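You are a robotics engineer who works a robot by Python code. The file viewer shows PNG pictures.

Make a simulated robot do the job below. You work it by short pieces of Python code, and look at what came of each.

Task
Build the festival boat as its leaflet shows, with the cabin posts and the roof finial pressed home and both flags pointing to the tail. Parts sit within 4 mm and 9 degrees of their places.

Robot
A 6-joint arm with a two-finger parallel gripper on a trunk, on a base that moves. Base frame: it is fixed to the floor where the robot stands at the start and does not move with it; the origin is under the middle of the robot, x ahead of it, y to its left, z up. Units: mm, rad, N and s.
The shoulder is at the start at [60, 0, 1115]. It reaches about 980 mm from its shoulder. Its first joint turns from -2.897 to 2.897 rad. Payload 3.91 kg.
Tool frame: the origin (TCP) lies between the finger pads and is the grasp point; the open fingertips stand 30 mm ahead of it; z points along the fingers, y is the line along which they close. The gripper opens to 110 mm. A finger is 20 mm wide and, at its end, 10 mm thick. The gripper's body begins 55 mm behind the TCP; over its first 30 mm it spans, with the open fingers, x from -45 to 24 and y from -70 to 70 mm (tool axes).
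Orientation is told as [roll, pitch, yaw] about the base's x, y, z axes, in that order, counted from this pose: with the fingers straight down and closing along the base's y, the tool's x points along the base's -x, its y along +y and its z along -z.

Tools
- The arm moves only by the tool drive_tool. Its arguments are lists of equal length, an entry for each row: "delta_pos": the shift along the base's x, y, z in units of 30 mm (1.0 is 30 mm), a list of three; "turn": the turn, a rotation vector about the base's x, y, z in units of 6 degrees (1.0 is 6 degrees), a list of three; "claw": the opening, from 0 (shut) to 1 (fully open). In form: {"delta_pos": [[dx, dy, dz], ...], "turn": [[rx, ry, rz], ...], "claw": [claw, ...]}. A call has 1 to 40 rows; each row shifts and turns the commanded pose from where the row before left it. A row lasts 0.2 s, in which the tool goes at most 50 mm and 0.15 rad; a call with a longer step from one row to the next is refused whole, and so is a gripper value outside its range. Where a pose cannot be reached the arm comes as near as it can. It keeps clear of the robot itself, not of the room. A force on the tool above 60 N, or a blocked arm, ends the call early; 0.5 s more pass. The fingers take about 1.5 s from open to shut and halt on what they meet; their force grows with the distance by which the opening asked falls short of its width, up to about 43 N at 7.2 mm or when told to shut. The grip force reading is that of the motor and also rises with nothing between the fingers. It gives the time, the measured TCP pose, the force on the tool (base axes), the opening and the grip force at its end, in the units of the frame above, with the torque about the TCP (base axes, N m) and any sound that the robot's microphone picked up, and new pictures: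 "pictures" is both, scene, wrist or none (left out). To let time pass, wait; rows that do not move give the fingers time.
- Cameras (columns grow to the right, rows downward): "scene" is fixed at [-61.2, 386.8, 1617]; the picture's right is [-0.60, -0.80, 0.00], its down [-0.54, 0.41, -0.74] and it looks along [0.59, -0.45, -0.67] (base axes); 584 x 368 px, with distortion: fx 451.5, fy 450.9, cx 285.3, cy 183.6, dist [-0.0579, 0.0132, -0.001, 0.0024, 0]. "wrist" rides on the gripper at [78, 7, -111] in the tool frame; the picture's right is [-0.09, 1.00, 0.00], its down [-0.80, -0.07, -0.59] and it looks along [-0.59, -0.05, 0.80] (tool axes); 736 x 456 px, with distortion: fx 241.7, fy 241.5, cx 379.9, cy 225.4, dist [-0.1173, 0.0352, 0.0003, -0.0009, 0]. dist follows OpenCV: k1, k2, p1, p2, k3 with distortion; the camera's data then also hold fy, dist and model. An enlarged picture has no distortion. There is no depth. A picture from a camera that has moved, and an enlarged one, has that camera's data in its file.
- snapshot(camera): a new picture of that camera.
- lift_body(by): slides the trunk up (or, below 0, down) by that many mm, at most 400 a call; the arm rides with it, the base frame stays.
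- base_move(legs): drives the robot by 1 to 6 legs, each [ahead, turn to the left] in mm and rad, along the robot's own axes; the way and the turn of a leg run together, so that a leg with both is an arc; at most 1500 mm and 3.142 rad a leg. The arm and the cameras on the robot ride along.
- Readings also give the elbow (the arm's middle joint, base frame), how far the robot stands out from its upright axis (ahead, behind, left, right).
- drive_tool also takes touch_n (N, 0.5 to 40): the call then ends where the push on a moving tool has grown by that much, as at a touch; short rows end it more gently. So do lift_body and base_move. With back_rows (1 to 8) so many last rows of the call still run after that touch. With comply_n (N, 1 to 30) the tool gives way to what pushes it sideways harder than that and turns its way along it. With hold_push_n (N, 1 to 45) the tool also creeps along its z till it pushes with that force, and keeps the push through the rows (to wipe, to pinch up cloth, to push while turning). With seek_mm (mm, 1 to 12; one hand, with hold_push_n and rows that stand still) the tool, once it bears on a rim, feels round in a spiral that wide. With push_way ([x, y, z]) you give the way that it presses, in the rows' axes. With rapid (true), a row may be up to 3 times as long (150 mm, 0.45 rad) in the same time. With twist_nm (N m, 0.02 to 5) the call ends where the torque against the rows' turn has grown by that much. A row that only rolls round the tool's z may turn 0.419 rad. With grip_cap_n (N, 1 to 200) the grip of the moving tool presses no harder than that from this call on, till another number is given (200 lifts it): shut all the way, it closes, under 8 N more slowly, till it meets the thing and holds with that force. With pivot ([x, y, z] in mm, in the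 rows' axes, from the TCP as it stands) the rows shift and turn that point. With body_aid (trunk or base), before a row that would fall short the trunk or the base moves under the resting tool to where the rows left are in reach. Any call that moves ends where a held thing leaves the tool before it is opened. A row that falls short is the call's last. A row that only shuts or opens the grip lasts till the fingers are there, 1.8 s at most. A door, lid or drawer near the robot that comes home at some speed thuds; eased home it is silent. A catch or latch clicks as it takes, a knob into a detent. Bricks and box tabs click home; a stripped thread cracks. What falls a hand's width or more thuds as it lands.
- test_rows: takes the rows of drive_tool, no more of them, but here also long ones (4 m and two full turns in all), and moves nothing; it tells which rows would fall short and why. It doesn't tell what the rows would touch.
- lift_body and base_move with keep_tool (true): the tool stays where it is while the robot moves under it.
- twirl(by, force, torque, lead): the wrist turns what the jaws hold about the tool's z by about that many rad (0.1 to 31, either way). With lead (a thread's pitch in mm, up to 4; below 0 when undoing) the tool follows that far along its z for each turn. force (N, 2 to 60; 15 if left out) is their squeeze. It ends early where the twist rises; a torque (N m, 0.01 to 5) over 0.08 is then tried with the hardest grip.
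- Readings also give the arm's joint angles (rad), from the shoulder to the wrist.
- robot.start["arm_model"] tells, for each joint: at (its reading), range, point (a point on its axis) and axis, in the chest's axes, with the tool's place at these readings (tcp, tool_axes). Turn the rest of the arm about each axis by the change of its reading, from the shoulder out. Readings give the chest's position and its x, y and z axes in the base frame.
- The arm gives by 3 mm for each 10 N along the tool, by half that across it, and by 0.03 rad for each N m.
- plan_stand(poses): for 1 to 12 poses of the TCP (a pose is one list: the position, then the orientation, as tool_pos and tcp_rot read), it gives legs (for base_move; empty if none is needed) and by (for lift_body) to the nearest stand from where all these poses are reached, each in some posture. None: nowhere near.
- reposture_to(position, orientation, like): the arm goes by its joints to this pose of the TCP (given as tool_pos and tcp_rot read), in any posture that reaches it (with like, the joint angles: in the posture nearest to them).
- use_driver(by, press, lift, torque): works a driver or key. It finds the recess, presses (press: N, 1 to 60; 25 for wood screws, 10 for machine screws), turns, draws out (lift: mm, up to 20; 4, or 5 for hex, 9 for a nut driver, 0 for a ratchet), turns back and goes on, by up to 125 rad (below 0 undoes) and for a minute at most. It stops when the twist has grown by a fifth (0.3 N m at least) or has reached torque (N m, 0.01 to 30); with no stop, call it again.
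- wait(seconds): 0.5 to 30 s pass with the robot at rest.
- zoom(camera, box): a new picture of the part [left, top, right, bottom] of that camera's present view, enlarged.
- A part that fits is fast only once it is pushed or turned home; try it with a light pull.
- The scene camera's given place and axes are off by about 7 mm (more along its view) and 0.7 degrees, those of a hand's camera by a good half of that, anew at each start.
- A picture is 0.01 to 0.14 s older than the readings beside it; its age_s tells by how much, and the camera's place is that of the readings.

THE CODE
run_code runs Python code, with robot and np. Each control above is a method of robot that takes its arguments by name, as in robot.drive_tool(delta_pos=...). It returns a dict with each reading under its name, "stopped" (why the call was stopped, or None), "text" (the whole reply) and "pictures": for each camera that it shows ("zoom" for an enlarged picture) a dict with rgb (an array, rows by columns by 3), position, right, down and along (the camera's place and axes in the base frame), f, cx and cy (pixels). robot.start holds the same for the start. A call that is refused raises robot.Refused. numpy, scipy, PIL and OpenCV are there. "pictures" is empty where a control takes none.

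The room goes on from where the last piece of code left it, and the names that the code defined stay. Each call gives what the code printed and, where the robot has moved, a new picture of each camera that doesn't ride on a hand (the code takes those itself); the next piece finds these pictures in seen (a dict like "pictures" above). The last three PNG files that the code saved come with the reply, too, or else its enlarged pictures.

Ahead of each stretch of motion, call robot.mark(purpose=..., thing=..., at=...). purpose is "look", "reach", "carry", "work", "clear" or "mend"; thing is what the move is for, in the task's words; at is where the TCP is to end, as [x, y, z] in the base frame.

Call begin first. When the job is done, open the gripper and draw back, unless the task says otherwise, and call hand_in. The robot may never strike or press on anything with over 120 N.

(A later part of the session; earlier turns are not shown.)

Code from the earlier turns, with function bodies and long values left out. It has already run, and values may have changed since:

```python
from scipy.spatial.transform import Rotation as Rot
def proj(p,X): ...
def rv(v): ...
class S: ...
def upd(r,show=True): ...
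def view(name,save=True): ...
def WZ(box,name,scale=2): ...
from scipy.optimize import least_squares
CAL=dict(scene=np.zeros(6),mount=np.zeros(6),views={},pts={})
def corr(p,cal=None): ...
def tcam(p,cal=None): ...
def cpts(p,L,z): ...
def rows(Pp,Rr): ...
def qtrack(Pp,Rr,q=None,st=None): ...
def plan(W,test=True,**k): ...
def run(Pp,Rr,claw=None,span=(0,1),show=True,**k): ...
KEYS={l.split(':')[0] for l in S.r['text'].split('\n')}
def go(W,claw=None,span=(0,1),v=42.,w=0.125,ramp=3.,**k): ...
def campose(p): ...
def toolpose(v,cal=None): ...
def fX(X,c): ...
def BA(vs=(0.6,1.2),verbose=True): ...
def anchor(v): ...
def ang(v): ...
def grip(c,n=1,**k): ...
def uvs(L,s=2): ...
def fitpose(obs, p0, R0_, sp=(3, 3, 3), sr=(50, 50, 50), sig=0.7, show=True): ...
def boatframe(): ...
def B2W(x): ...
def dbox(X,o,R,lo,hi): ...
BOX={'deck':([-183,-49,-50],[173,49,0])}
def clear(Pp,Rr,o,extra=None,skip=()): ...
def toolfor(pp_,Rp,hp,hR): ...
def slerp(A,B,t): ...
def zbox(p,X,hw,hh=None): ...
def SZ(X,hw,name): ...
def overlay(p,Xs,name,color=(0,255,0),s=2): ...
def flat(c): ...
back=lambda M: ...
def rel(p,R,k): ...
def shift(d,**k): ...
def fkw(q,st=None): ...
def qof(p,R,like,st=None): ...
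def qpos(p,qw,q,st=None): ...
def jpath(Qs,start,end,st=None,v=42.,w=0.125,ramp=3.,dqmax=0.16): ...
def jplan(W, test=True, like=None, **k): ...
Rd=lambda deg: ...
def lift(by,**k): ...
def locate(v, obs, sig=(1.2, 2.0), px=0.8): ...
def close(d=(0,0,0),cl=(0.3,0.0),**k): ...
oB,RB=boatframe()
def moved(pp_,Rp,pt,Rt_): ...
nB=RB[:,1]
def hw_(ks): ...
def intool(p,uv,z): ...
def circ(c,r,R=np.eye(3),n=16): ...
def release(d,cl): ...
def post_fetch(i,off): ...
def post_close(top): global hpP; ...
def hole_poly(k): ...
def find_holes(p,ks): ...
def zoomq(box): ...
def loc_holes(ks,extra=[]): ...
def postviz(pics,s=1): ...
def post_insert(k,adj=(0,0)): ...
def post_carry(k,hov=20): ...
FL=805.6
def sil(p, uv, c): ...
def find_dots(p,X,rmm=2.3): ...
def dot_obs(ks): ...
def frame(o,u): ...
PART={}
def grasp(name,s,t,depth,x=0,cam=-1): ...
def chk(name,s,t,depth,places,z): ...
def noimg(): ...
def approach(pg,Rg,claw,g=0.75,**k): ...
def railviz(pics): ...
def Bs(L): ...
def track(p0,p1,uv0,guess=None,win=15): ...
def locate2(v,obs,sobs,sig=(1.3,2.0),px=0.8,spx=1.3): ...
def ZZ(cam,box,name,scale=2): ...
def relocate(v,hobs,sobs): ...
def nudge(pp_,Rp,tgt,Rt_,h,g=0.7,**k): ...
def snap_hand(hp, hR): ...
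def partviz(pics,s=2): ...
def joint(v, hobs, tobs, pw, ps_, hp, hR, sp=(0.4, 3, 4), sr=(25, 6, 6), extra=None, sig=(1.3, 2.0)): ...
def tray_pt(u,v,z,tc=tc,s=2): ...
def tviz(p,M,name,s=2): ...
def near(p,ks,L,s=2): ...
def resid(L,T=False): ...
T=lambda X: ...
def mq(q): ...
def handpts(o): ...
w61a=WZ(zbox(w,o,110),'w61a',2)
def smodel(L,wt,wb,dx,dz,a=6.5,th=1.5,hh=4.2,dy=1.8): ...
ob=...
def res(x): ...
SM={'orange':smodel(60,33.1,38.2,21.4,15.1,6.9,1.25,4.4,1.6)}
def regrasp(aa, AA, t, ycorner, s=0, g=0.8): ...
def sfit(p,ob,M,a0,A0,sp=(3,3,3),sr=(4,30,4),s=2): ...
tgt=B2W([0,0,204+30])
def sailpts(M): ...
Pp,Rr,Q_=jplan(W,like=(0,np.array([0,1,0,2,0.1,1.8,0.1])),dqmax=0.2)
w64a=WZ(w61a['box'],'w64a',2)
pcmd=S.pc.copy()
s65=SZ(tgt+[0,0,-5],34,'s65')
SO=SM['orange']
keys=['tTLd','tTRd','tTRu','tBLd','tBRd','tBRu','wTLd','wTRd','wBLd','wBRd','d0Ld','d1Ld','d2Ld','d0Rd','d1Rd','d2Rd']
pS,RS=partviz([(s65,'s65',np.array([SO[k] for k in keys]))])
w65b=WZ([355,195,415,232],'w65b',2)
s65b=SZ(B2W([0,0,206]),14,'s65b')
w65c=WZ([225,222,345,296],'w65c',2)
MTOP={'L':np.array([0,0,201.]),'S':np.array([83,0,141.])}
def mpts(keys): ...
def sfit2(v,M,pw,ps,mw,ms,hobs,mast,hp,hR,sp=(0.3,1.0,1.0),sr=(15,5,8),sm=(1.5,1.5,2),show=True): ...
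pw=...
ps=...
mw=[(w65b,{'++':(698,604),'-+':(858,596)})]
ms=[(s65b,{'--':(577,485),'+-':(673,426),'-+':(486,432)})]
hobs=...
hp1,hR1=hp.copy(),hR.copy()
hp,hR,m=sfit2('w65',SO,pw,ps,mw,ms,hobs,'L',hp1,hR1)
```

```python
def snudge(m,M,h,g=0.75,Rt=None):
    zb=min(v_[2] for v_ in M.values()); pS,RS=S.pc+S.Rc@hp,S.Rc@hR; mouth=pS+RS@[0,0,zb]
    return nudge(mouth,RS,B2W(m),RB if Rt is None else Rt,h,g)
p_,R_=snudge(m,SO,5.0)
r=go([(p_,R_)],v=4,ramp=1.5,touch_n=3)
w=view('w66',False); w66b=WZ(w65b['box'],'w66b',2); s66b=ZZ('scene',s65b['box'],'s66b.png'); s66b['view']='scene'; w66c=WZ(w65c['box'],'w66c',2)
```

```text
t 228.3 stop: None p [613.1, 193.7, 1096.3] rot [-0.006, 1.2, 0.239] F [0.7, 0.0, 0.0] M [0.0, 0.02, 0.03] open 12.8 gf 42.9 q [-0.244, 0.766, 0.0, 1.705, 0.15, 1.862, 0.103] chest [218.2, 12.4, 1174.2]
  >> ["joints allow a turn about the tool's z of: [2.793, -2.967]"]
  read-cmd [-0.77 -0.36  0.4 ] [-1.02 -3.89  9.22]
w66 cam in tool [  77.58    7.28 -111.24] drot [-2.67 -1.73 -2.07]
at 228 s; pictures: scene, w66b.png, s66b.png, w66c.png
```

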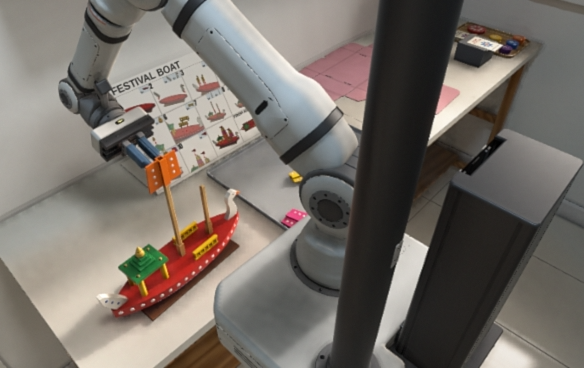

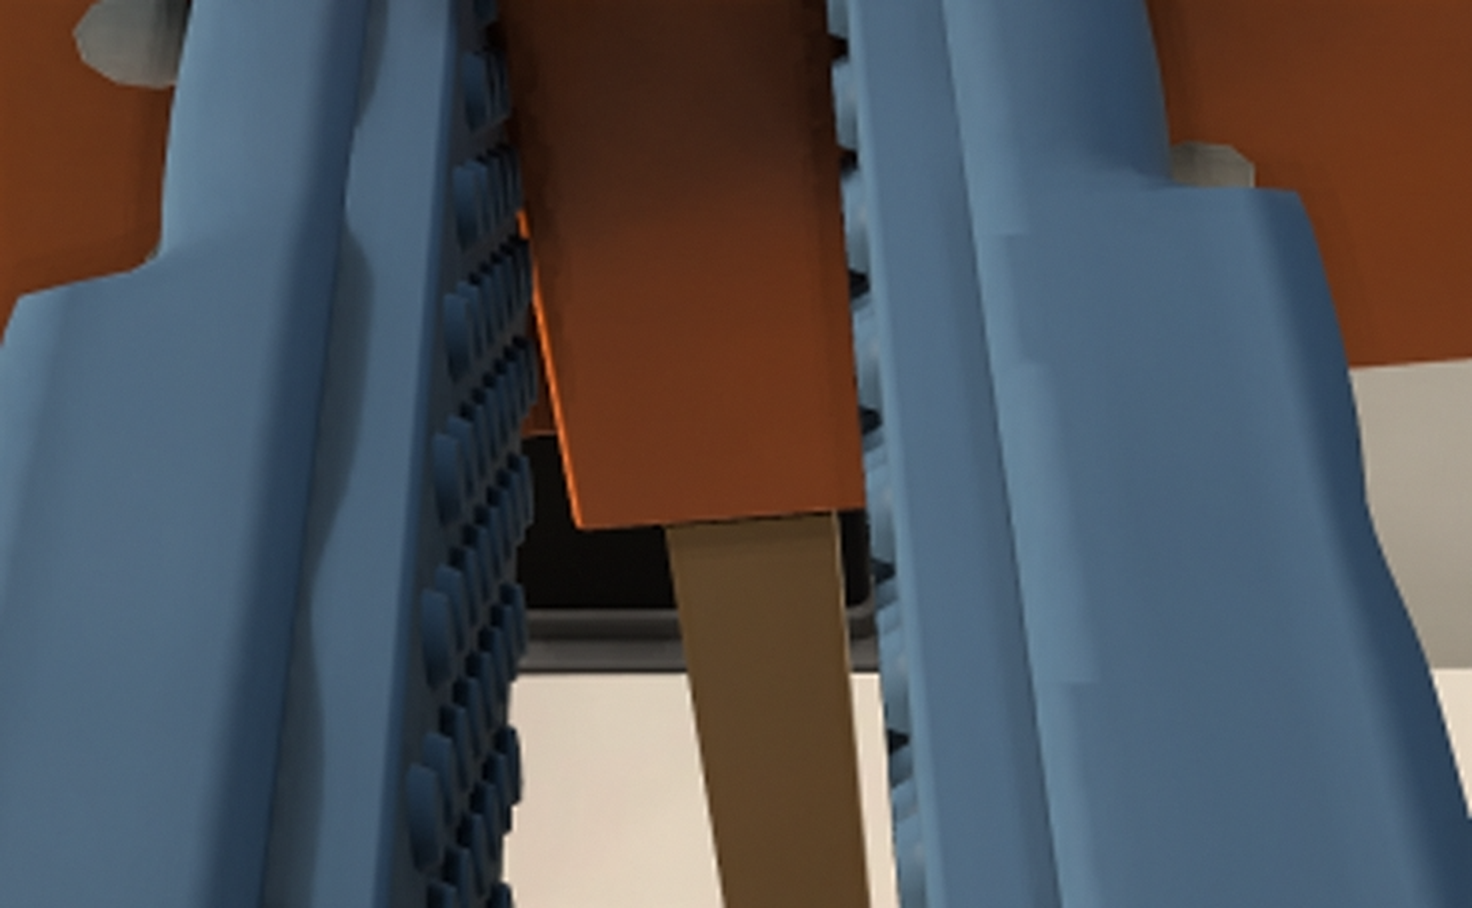

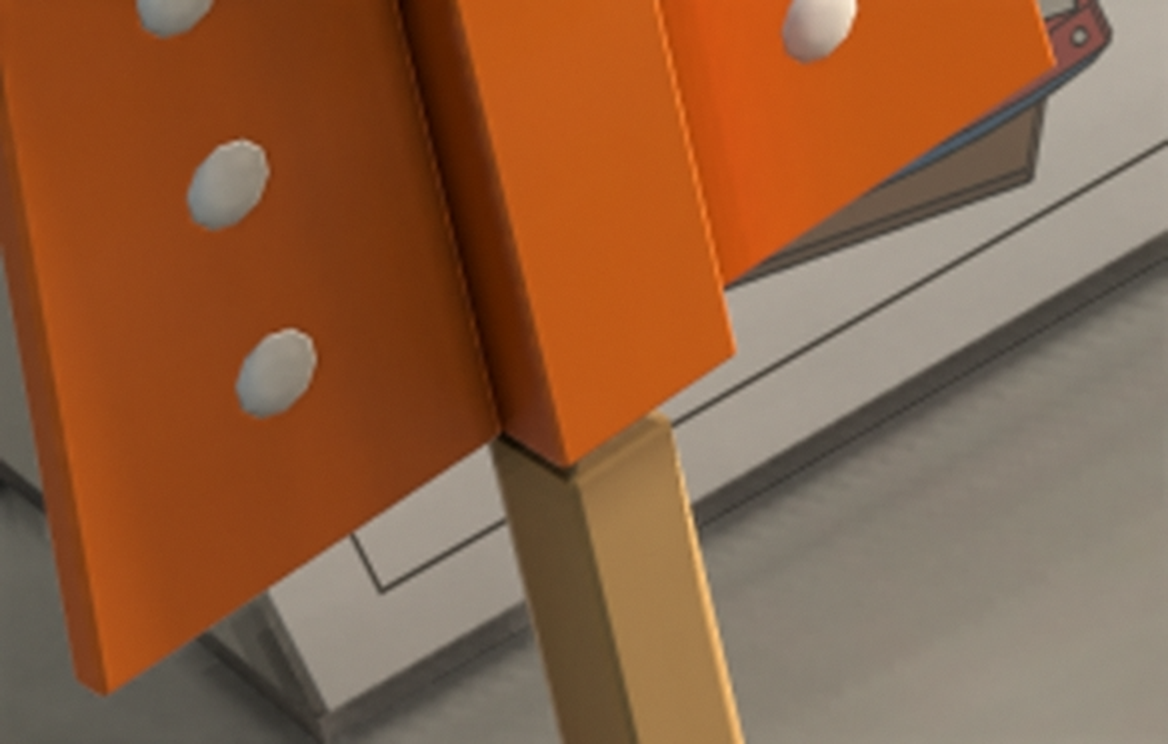

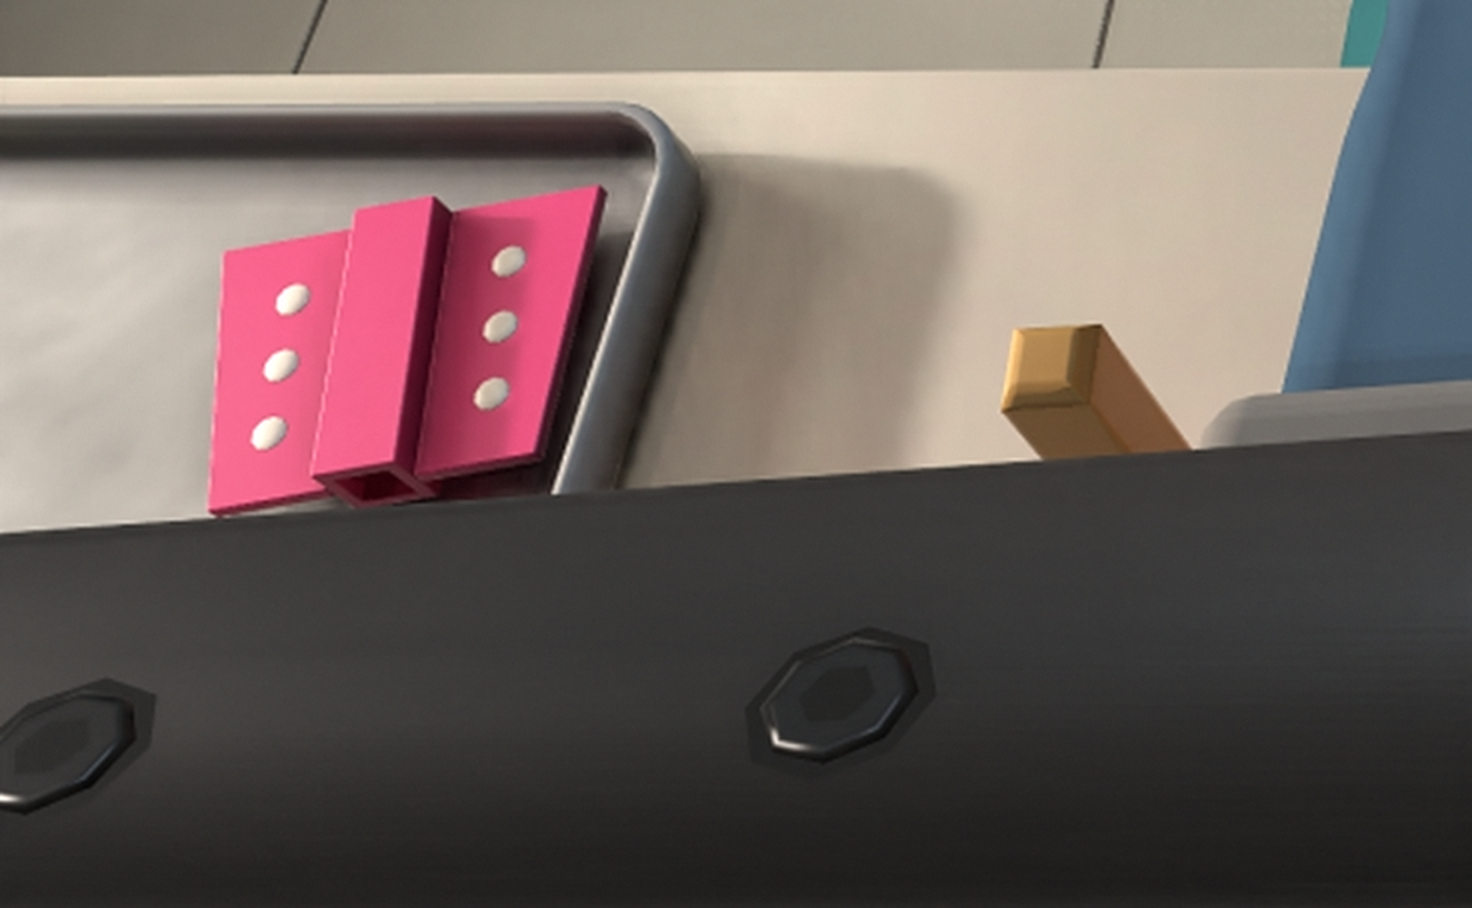

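```python
ps=[(s66b,dict(tBLd=(736,353),tBRd=(567,468),jBRd=(499,433),wBRd=(105,696),wBLd=(1056,66),d2Rd=(277,373),d1Rd=(228,185)))]
mw=[(w66b,{'++':(665,525),'-+':(835,513)})]
hobs=[(w66c,hobs[0][1],uvs([(292,299),(280,365),(268,433),(508,261),(500,327),(491,394)]))]
pcmd=S.pc.copy(); MTOP['L']=m.copy()
hp2,hR2,m=sfit2('w66',SO,pw,ps,mw,ms,hobs,'L',hp,hR,sp=(.05,.05,.05),sr=(1,1,1),sm=(.3,.3,.3)); print(S.pc-pcmd); noimg()
```

```text
view [-0.71  1.3   0.26 -2.73 -0.88  0.51] hand [ 0.   -0.01  0.   -0.5   0.36 -0.13] mast [  0.06   0.8  200.46]
   [0.1, -0.4, 1.0, -1.9, 1.0, 0.3, -0.6, 0.1, -0.9, -1.7, 0.7, 0.3, -0.6, -1.5, -0.3, -1.2, -0.6, 0.9, -1.3, 2.6, 0.2, 2.3, 1.3, 2.5, 0.1, 0.6, -0.4, 0.3]
   [0.8, 0.5]
   [1.8, 0.0, -2.2, 1.1, 5.4, -1.9, -5.8, 5.1, 1.9, -3.7, -0.7, 1.0, 0.2, -1.1]
   [1.4, 0.4, -2.2, -0.5]
   [-3.5, 1.8, -0.7, -4.0, 3.0, 1.5]
   [-0.3, -0.1, -0.2, -0.3, 0.2, -0.1, 0.1, -0.2, -0.3, -0.5, -0.0, -0.5]
mouth rel. mast top [0.81 0.02 4.63] tilt deg [-0.11 -0.03  0.41] true-read [ 0.73  0.06 -0.78]
[-0.04 -0.3  -0.38]
at 228 s; pictures: n.png
```

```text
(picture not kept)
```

```python
def slide(e,total,lat,tn=5,extra=2.5):
    dz=[2.0,1.5,2,3.5]; rest=total-sum(dz)-6; n=int(np.ceil(rest/22)); dz+=[rest/n]*n+[3,2,1.5,1]+[1]*int(extra-1)
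    D=[np.array([0,0,-d]) for d in dz]; D[0]=D[0]+RB@np.r_[e,0]
    for i in range(4,4+n): D[i]=D[i]+RB@np.r_[lat,0]/n
    p0=S.pc.copy(); pr=S.p.copy(); Rr0=S.R.copy()
    r=robot.drive_tool(delta_pos=[(d/30).tolist() for d in D],turn=[[0,0,0]]*len(D),claw=[0.]*len(D),touch_n=tn); upd(r)
    print([l for l in r['text'].split('\n') if l.split(':')[0] not in KEYS],'went',(S.p-pr)@RB,'of',total)
    S.pc=S.p+(p0-pr); S.Rc=S.R@Rr0.T@S.Rc; return r
r=slide([-0.6,0],170.1,[-0.1,-0.6])
s67=SZ(B2W([0,0,60]),45,'s67'); overlay(s67,[Bs([SO[k]+[0,0,65] for k in keys])],'s67')
```

```text
t 236.6 stop: stopped in row 16: the force on the tool changed by as much as was asked; the commanded pose now lies on the row's line, as far along as the tool got p [611.1, 195.5, 924.6] rot [-0.003, 1.2, 0.242] F [1.6, 0.5, 1.0] M [0.01, 0.03, -0.01] open 12.8 gf 43.1 q [-0.246, 1.107, 0.0, 1.604, 0.147, 1.627, 0.068] chest [218.1, 12.4, 1174.2]
["joints allow a turn about the tool's z of: [2.793, -2.967]", "stopped in row 16: the force on the tool changed by as much as was asked; the commanded pose now lies on the row's line, as far along as the tool got"] went [  -2.23   -1.51 -171.7 ] of 170.1
at 237 s; pictures: scene, s67.png
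```

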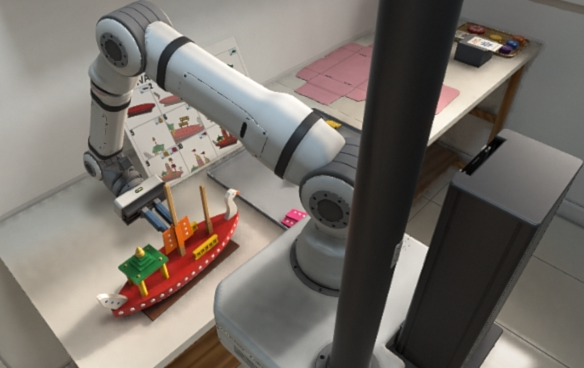

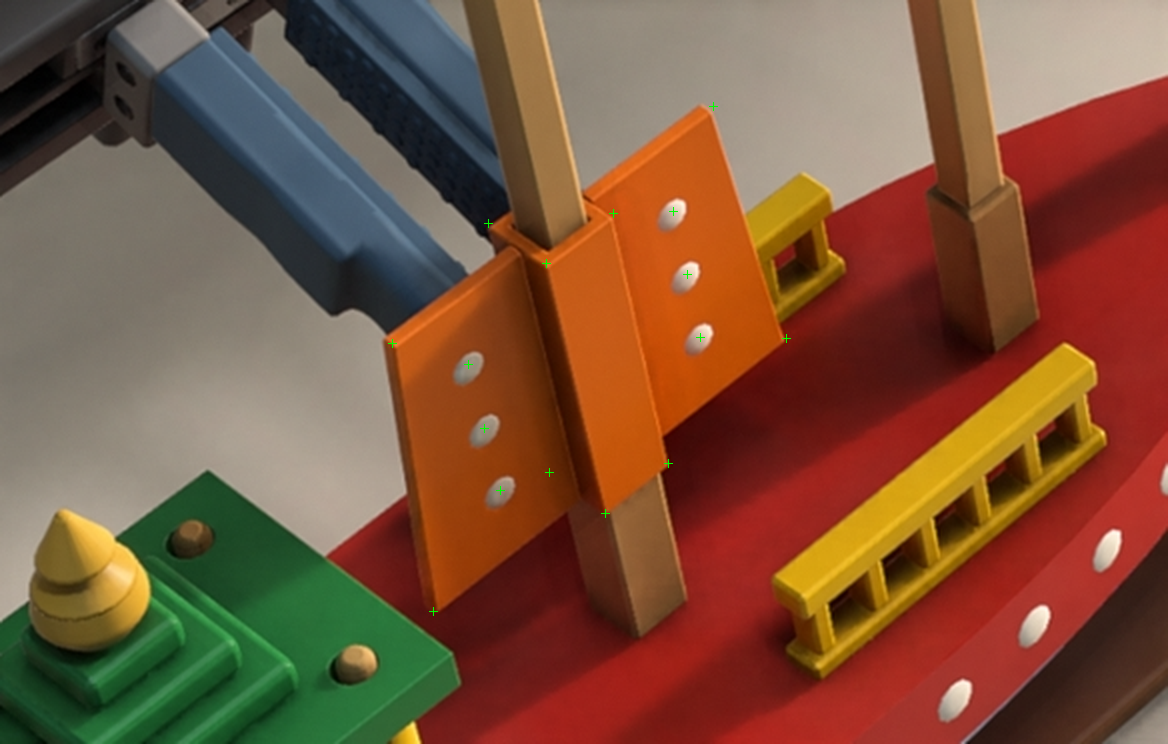

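```python
BOX['orange']=([-39,-2,35],[39,2,95]); BOX['orangeT']=([-7,-7,35],[7,7,95])
pg,Rg=grasp('pink2',-5,21,FL+9)
p0=S.pc.copy(); bk=p0+36*nB+[0,0,12]
W=[(bk,S.Rc),(np.array([690,20,965.]),0.25),(np.array([700,-230,960.]),0.7),(pg+[0,8,50],0.97),(pg+[0,0,14],Rg)]
Pp,Rr,Q_=jplan(W,like=(1,np.array([0,1,0,2,.3,.9,-2.7])),dqmax=0.2)
clear(Pp,Rr,20)
print(np.round(Pp[::2]));print(Q_[::3])
```

```text
rows 25 min margin 0.29 min|q6| 0.93 end q [ 0.98  1.07  0.    1.46  0.26  0.93 -2.71]
every row is in reach
close: {('finger', 'roof'): (25.0, 0), ('finger', 'mastL'): (2.8, 0), ('finger', 'orange'): (-0.1, 0), ('finger', 'orangeT'): (1.7, 1), ('finger', 'table'): (22.6, 25)}
[[ 612.  196.  924.]
 [ 637.  203.  932.]
 [ 664.  153.  946.]
 [ 677.   91.  957.]
 [ 687.   31.  964.]
 [ 700.  -24.  966.]
 [ 708.  -80.  967.]
 [ 710. -136.  967.]
 [ 706. -190.  964.]
 [ 698. -241.  958.]
 [ 690. -290.  940.]
 [ 683. -337.  910.]
 [ 683. -356.  867.]]
[[-0.24  1.11  0.    1.6   0.15  1.63  0.07]
 [-0.18  1.12  0.    1.49  0.14  1.72  0.02]
 [ 0.06  1.02  0.    1.58  0.16  1.62 -0.33]
 [ 0.28  0.95  0.    1.62  0.17  1.51 -0.7 ]
 [ 0.47  0.91  0.    1.62  0.19  1.4  -1.09]
 [ 0.65  0.88  0.    1.62  0.21  1.28 -1.5 ]
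 [ 0.8   0.87  0.    1.61  0.23  1.15 -1.94]
 [ 0.93  0.92  0.    1.56  0.25  1.02 -2.4 ]
 [ 0.98  1.06  0.    1.47  0.26  0.94 -2.7 ]]
at 237 s; pictures: scene
```

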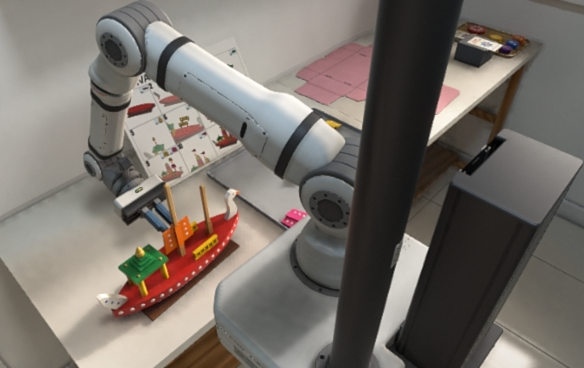

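```python
robot.mark(purpose='clear',thing='orange sail',at=[float(x) for x in S.p])
grip(0.18)
robot.mark(purpose='reach',thing='pink sail',at=[float(x) for x in pg])
r=run(Pp,Rr)
w=view('w68',False); o,R=PART['pink2']
w68a=WZ(w61a['box'],'w68a',2)
SM['pink']=smodel(50,28,33,18.6,12.6,6.9,1.25,4.4,1.6); SP=SM['pink']
hp,hR=S.Rc.T@(o-S.pc),S.Rc.T@R; tviz(w68a,[SP[k] for k in ob],'w68a'); print(list(ob))
s68=SZ(B2W([20,0,90]),75,'s68')
```

```text
t 237.1 stop: None p [610.2, 194.3, 924.5] rot [-0.002, 1.2, 0.238] F [-0.1, -0.2, -0.4] M [-0.01, -0.01, -0.02] open 19.6 gf 0.0 q [-0.248, 1.105, 0.0, 1.609, 0.148, 1.623, 0.066] chest [218.1, 12.4, 1174.2]
  >> ['mean force: [0.04, 0.23, 0.75]', "joints allow a turn about the tool's z of: [2.793, -2.967]"]
t 242.6 stop: None p [684.0, -357.0, 863.5] rot [-0.003, -0.372, 1.697] F [-0.8, 0.4, -0.5] M [-0.02, 0.06, -0.02] open 19.6 gf 0.1 q [0.986, 1.066, 0.0, 1.461, 0.267, 0.939, -2.719] chest [217.9, 12.3, 1174.2]
  >> ["joints allow a turn about the tool's z of: [5.585, -0.175]"]
  read-cmd [ 1.29 -0.18  3.31] [ 5.79 -2.09  0.42]
w68 cam in tool [  78.84    8.68 -111.51] drot [-0.62 -1.31 -0.24]
[[655, 272], [805, 258], [655, 178], [797, 164], [714, 619], [830, 609], [434, 254], [1029, 196], [436, 237], [1025, 179], [501, 600], [1045, 555], [681, 192], [772, 183], [776, 243], [682, 252], [557, 350], [580, 442], [927, 316], [926, 411]]
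['tTLu', 'tTRu', 'tTLd', 'tTRd', 'tBLu', 'tBRu', 'wTLu', 'wTRu', 'wTLd', 'wTRd', 'wBLu', 'wBRu', 'hTLd', 'hTRd', 'hTRu', 'hTLu', 'd0Lu', 'd1Lu', 'd0Ru', 'd1Ru']
at 243 s; pictures: scene, w68a.png, s68.png
```

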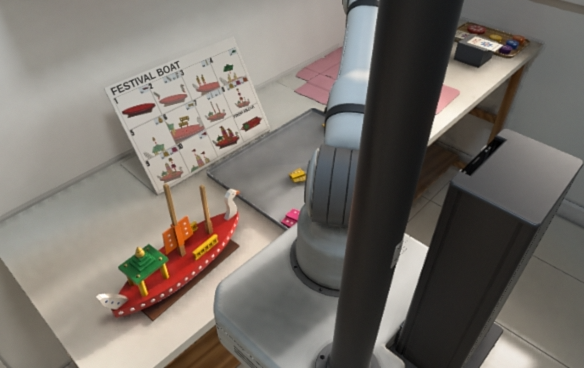

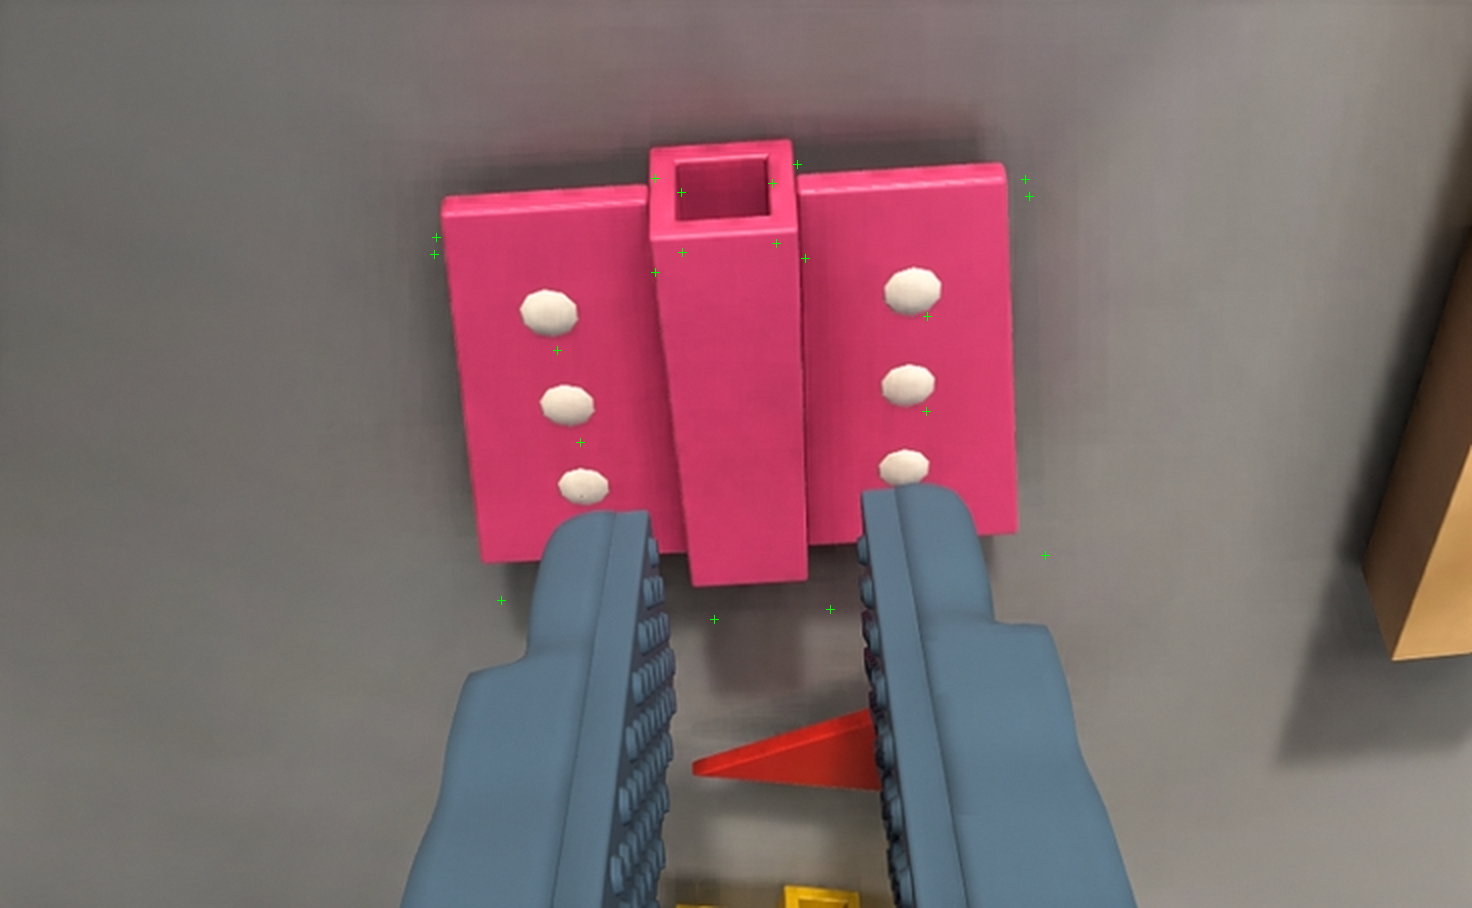

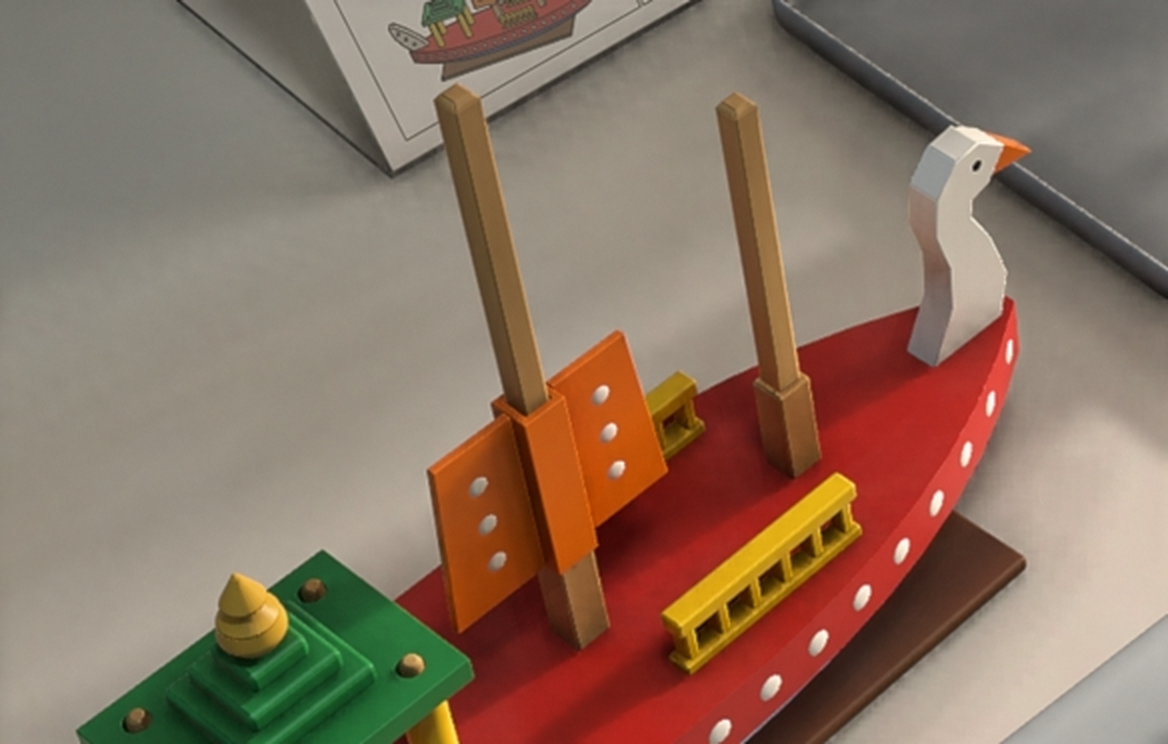

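```python
def dimfit(p,ob,L,x0,a0,A0,sr=4):
    tc=tcam(p)
    def res(x):
        M=smodel(L,*x[6:]); X=np.array([M[k] for k in ob])@(A0@rv(x[3:6]*1e-3)).T+a0+A0@x[:3]
        return np.r_[(proj(tc,X)-uvs(list(ob.values()))).ravel()/0.7,x[3]/sr,x[5]/sr,(x[10]-6.9)/0.05]
    s=least_squares(res,np.r_[np.zeros(6),x0]); s=least_squares(res,s.x,loss='soft_l1'); print(np.round(s.x,2),np.round(s.fun*1.4,1))
    return a0+A0@s.x[:3],A0@rv(s.x[3:6]*1e-3),smodel(L,*s.x[6:])
obp=dict(tTLu=(651,238),tTRu=(798,230),tTLd=(651,149),tTRd=(792,139),tBLu=(692,587),tBRu=(807,580),wTLu=(442,214),wTLd=(444,198),wTRu=(1005,179),wTRd=(1003,163),wBLu=(483,563),wBRu=(1018,532),hTLd=(675,162),hTRd=(768,155),hTRu=(771,215),hTLu=(678,221),d0Lu=(549,313),d1Lu=(567,405),d2Lu=(583,486),d0Ru=(912,291),d1Ru=(908,385),d2Ru=(904,468))
aa,AA,SP=dimfit(w68a,obp,50,[27,33,18.6,12.6,6.9,1.25,4.4,1.6],hp,S.R.T@R); SM['pink']=SP
print(S.pc+S.Rc@aa,S.p+S.R@aa)
```

```text
[  1.47  -5.45  -0.67  -0.02 -40.6    1.91  27.05  33.06  18.7   12.58   6.91   1.2    4.51   1.36] [-0.3  1.  -0.2  0.   0.1 -0.8 -1.   0.5  1.4 -0.4  0.1  0.2  0.2 -0.7  0.  -0.5  0.7 -0.5 -0.3 -0.1 -0.8 -0.1 -0.8  0.6  0.5 -0.1 -0.5  1.1  0.2  0.2 -1.9
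  0.   0.2 -0.1  0.5  0.   0.6  0.2  0.9  0.1  0.2 -0.   0.1 -0.3 -0.   0.7  0.4]
[ 683.36 -350.3   806.64] [ 684.76 -350.17  809.99]
at 243 s; pictures: none, as the robot has not moved
```

```python
p_,R_,oS,RS=regrasp(aa,AA,21,2.1,s=-4,g=0.9)
r=go([(p_,R_)],v=5,ramp=1.5,touch_n=2.5)
w=view('w69',False); w69a=WZ(w61a['box'],'w69a',2)
hp,hR=S.Rc.T@(oS-S.pc),S.Rc.T@RS
def autofit(p0,ob,p1,M,a0,A0,sp=(3,3,3),sr=(4,30,4),skip=()):
    ks=[k for k in ob if k not in skip]; g=proj(tcam(p1),np.array([M[k] for k in ks])@A0.T+a0)
    b,ok=track(p0,p1,uvs([ob[k] for k in ks]),g); d={k:tuple((u+.5)*2-.5) for k,u,o_ in zip(ks,b,ok) if o_}
    for it in range(2):
        a,A=fitpose([(tcam(p1),[M[k] for k in d],uvs(list(d.values())))],a0,A0,sp=sp,sr=sr,sig=0.8,show=False)
        e=np.linalg.norm(proj(tcam(p1),np.array([M[k] for k in d])@A.T+a)-uvs(list(d.values())),axis=1); d={k:v for (k,v),e_ in zip(d.items(),e) if e_<max(1.5,np.percentile(e,70))}
    a,A=sfit(p1,d,M,a0,A0,sp,sr); print(list(d),'corner in part',A.T@(np.array([10,0,30.])-a)); return a,A,d
aa,AA,d69=autofit(w68a,obp,w69a,SP,hp,hR,skip=('d2Lu','d2Ru','d1Lu','d1Ru','wBLu'))
hp,hR=aa,AA; tviz(w69a,[SP[k] for k in obp],'w69a')
```

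```text
move [  1.22  -0.21 -19.88] rot [ -0.  -0. -41.]
t 244.4 stop: stopped in row 6: the force on the tool changed by as much as was asked; the commanded pose now lies on the row's line, as far along as the tool got p [683.6, -356.5, 843.1] rot [-0.002, -0.371, 1.661] F [0.2, 0.1, 1.7] M [0.02, 0.01, -0.01] open 19.6 gf 0.0 q [0.99, 1.103, 0.0, 1.447, 0.284, 0.911, -2.704] chest [217.9, 12.3, 1174.2]
  >> ["joints allow a turn about the tool's z of: [5.585, -0.175]", "stopped in row 6: the force on the tool changed by as much as was asked; the commanded pose now lies on the row's line, as far along as the tool got"]
w69 cam in tool [  79.41    7.68 -113.53] drot [-0.52  1.52 -1.88]
fit d [ 0.75  2.09 -0.85  2.18 -2.21  3.28] sd [0.06 0.23 0.21 2.8  2.5  3.05] res px [-1.   1.8 -0.8  1.3 -1.  -0.6 -0.5  0.2  0.1 -1.1  0.4  0.3  0.2 -0.5  1.  -1.9  2.   0.6 -0.7 -2.1  1.3  0.3  0.2  2.3  0.  -0.5 -1.  -0.4]
['tTLu', 'tTRu', 'tTLd', 'tTRd', 'tBLu', 'tBRu', 'wTLu', 'wTLd', 'wTRu', 'wTRd', 'hTLd', 'hTRd', 'hTRu', 'hTLu'] corner in part [-0.97  2.77  5.52]
[[647, 388], [805, 374], [647, 283], [797, 269], [707, 717], [827, 708], [426, 362], [428, 344], [1028, 310], [1025, 292], [486, 694], [1049, 651], [673, 298], [772, 289], [776, 357], [674, 366], [544, 455], [568, 543], [589, 619], [931, 423], [929, 513], [927, 593]]
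at 244 s; pictures: scene, w69a.png
```

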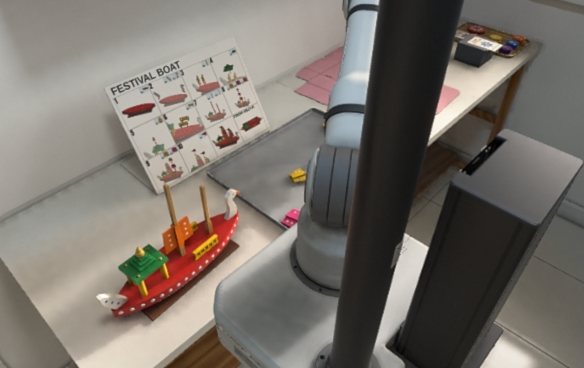

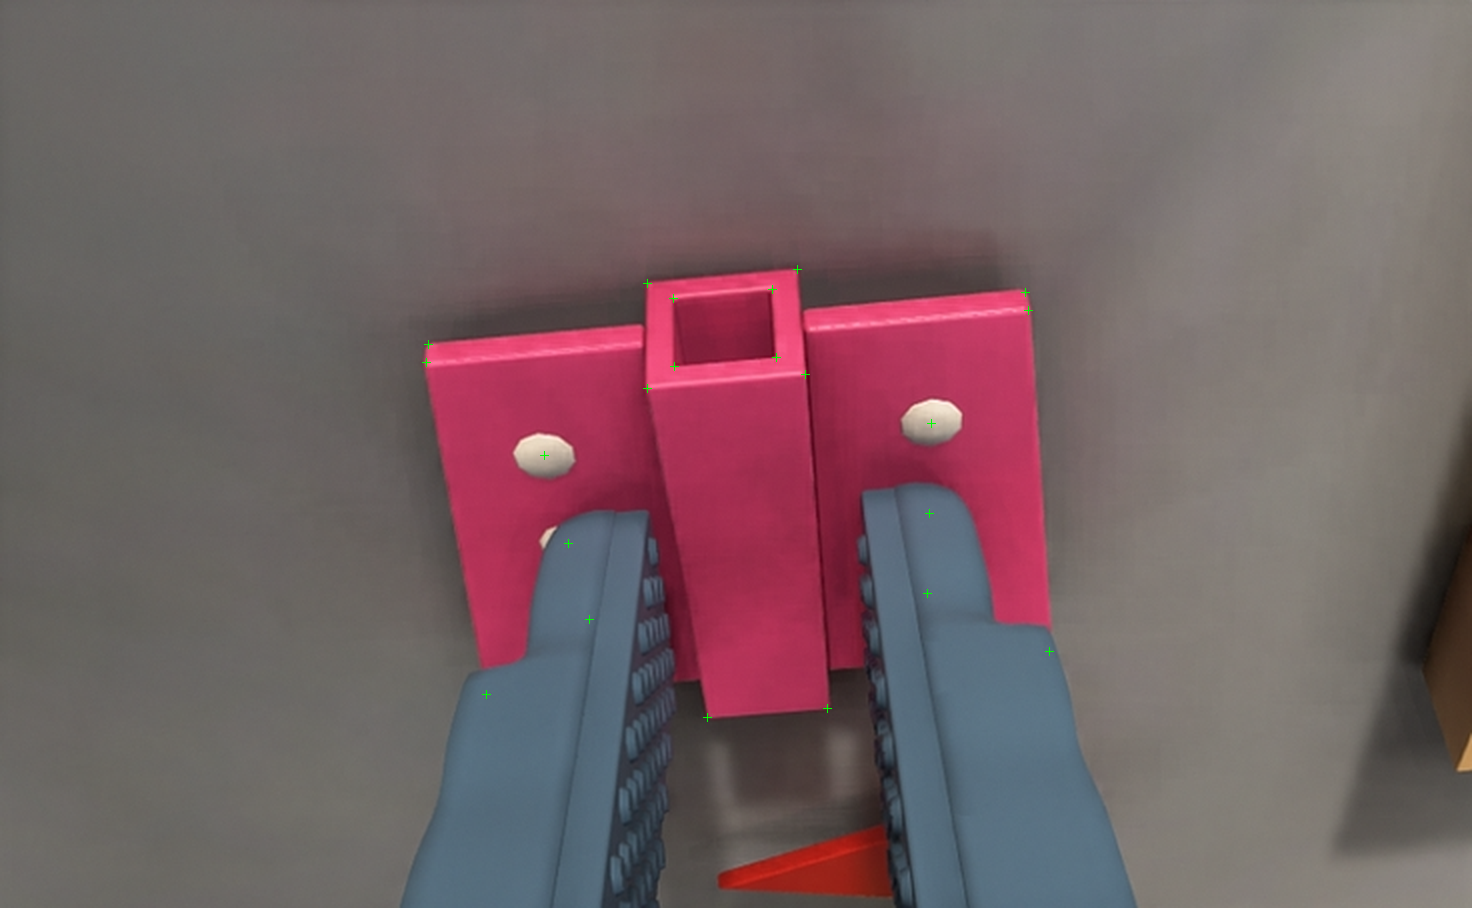

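```python
d=S.Rc@hR@[0.8,0.35,0]
r=close(d,(0.17,0.0))
hp,hR=snap_hand(aa-S.Rc.T@d,AA)
w=view('w70',False); w70a=WZ(w61a['box'],'w70a',2)
hp,hR,d70=autofit(w68a,obp,w70a,SP,hp,hR,sp=(.5,1,1),sr=(6,8,8),skip=('d2Lu','d2Ru','d1Lu','d1Ru','wBLu')); tviz(w70a,[SP[k] for k in obp],'w70a')
tgt=B2W([0,0,203+25]); pH,RH=toolfor(tgt+[0,0,6],RB,hp,hR)
W=[(S.pc+[0,0,40],S.Rc),(np.array([700,-250,980.]),0.25),(np.array([690,-20,1090.]),0.65),(pH+[25,-55,28],0.92),(pH+[0,0,10],RH),(pH,RH)]
Pp,Rr,Q_=jplan(W,like=(1,np.array([0,1,0,2,0.1,1.8,0.1])),dqmax=0.2)
clear(Pp,Rr,13,extra=sailpts(SP)@hR.T+hp)
print(np.round(Pp[::2]));print(Q_[::3])
```

```text
t 245.4 stop: None p [683.7, -355.7, 844.3] rot [-0.004, -0.371, 1.661] F [0.0, 0.6, 0.7] M [0.02, -0.03, -0.04] open 12.6 gf 43.2 q [0.988, 1.101, 0.0, 1.449, 0.284, 0.911, -2.704] chest [218.0, 12.3, 1174.2]
w70 cam in tool [  78.53    6.71 -111.27] drot [ 0.69 -1.04 -3.47]
fit d [-0.1   0.39  0.49 -1.82 -5.62 -2.56] sd [0.06 0.22 0.19 3.7  2.72 3.63] res px [ 0.3  0.9 -0.7  0.3  0.1 -0.8 -0.4 -0.9  0.6 -0.5  0.8 -0.8  0.6 -1.2 -0.2 -1.  -0.3 -0.2  0.5 -0.4  0.2  1.2  0.8 -0.8 -2.   0.3  0.8  1.9 -1.3  1.9]
['tTLu', 'tTRu', 'tTLd', 'tTRd', 'wTLu', 'wTLd', 'wTRu', 'wTRd', 'wBRu', 'hTLd', 'hTRd', 'hTRu', 'hTLu', 'd0Lu', 'd0Ru'] corner in part [0.13 2.73 5.03]
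[[658, 383], [816, 370], [658, 278], [808, 264], [717, 714], [837, 705], [436, 358], [438, 339], [1041, 305], [1037, 287], [495, 690], [1060, 648], [684, 293], [783, 284], [787, 353], [685, 362], [554, 451], [578, 539], [598, 616], [943, 419], [940, 510], [938, 589]]
rows 24 min margin 0.14 min|q6| 0.91 end q [-0.24  0.77  0.    1.7   0.15  1.85  0.09]
every row is in reach
close: {('finger', 'table'): (5.9, 0), ('part', 'table'): (-3.9, 0), ('part', 'mastL'): (4.2, 24), ('finger', 'mastL'): (15.9, 24)}
[[ 684. -356.  843.]
 [ 685. -357.  871.]
 [ 688. -326.  929.]
 [ 696. -280.  961.]
 [ 702. -227.  995.]
 [ 704. -161. 1033.]
 [ 700.  -92. 1066.]
 [ 691.  -29. 1088.]
 [ 680.   29. 1100.]
 [ 662.   85. 1111.]
 [ 639.  138. 1119.]
 [ 617.  187. 1111.]
 [ 613.  195. 1091.]]
[[ 0.99  1.11  0.    1.44  0.28  0.91 -2.7 ]
 [ 0.98  0.99  0.    1.5   0.27  0.99 -2.64]
 [ 0.87  0.87  0.    1.58  0.25  1.13 -2.17]
 [ 0.72  0.77  0.    1.64  0.23  1.28 -1.7 ]
 [ 0.52  0.67  0.    1.71  0.21  1.44 -1.22]
 [ 0.3   0.64  0.    1.73  0.19  1.58 -0.78]
 [ 0.08  0.65  0.    1.73  0.17  1.71 -0.38]
 [-0.15  0.69  0.    1.72  0.16  1.83 -0.02]
 [-0.24  0.77  0.    1.7   0.15  1.85  0.09]]
at 245 s; pictures: scene, w70a.png
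```

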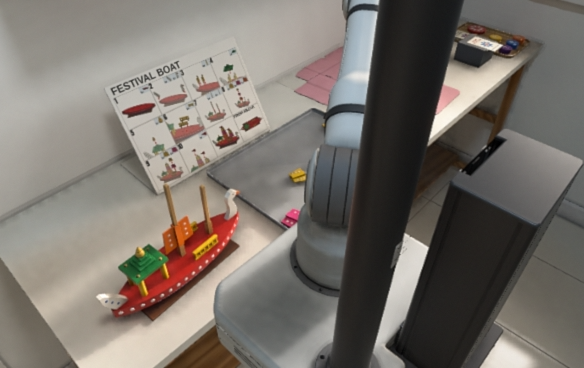

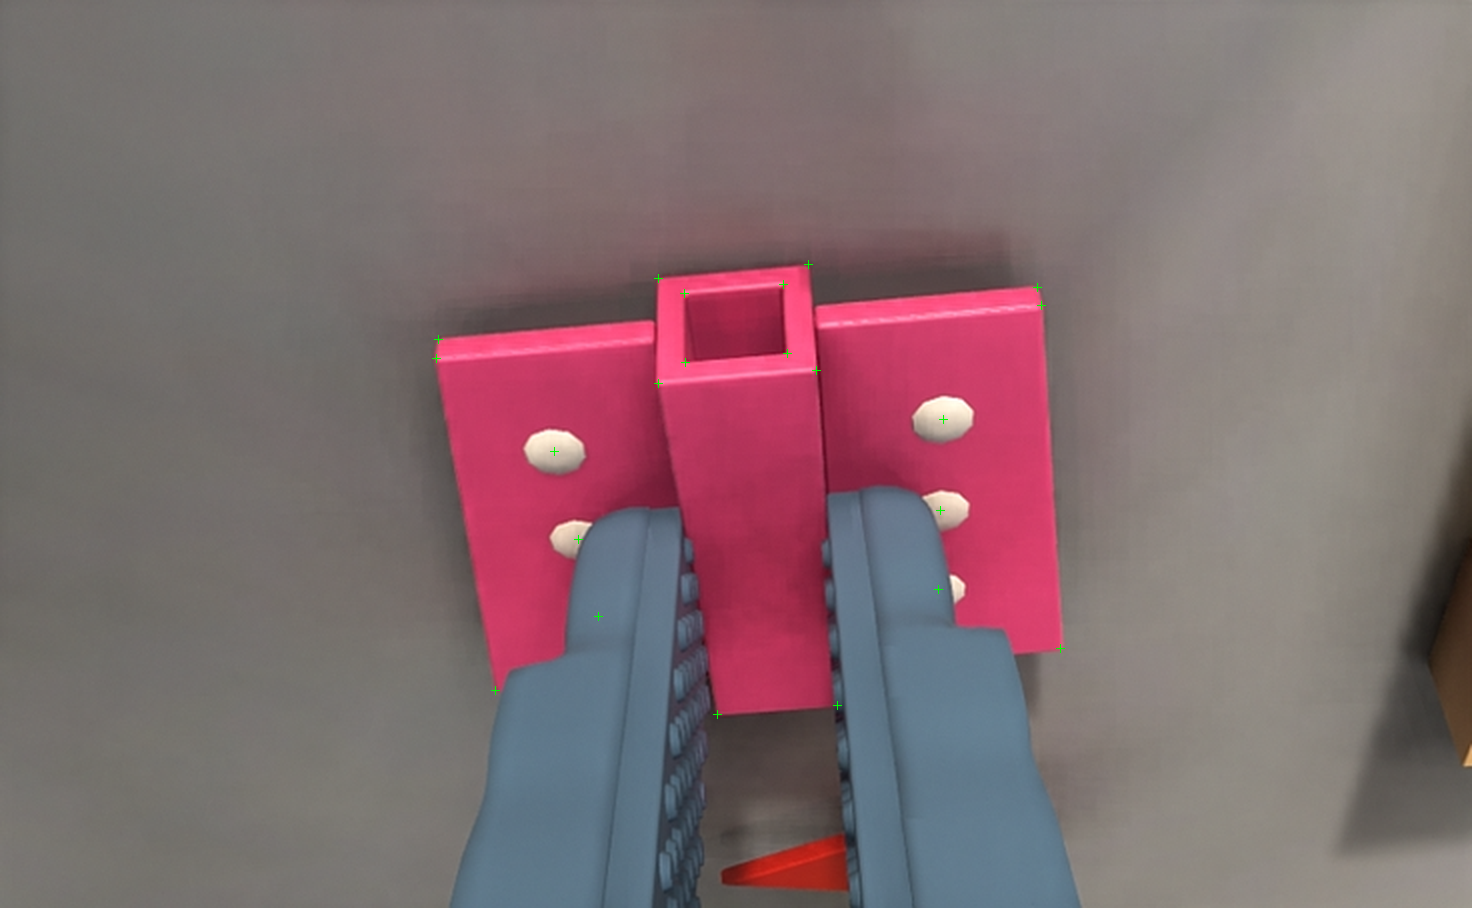

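```python
robot.mark(purpose='carry',thing='pink sail',at=[float(x) for x in pH-[0,0,114]])
r=run(Pp,Rr)
w=view('w71',False); pcmd=S.pc.copy()
w71a=WZ(w61a['box'],'w71a',2)
w71c=WZ(w65c['box'],'w71c',2); w71b=WZ(w65b['box'],'w71b',2); s71=SZ(B2W([0,0,224]),26,'s71')
```

```text
t 250.6 stop: None p [612.7, 195.4, 1091.4] rot [0.017, 1.19, 0.262] F [-0.6, 0.4, 0.3] M [0.02, 0.0, 0.01] open 12.6 gf 43.3 q [-0.244, 0.768, 0.0, 1.709, 0.152, 1.848, 0.093] chest [218.0, 12.4, 1174.2]
  >> ["joints allow a turn about the tool's z of: [2.793, -2.967]"]
  read-cmd [-0.26  0.86  0.42] [ 1.78 -4.21  1.44]
w71 cam in tool [  79.1     5.51 -111.48] drot [-1.62 -1.72 -1.78]
at 251 s; pictures: scene, w71c.png, w71b.png, s71.png
```

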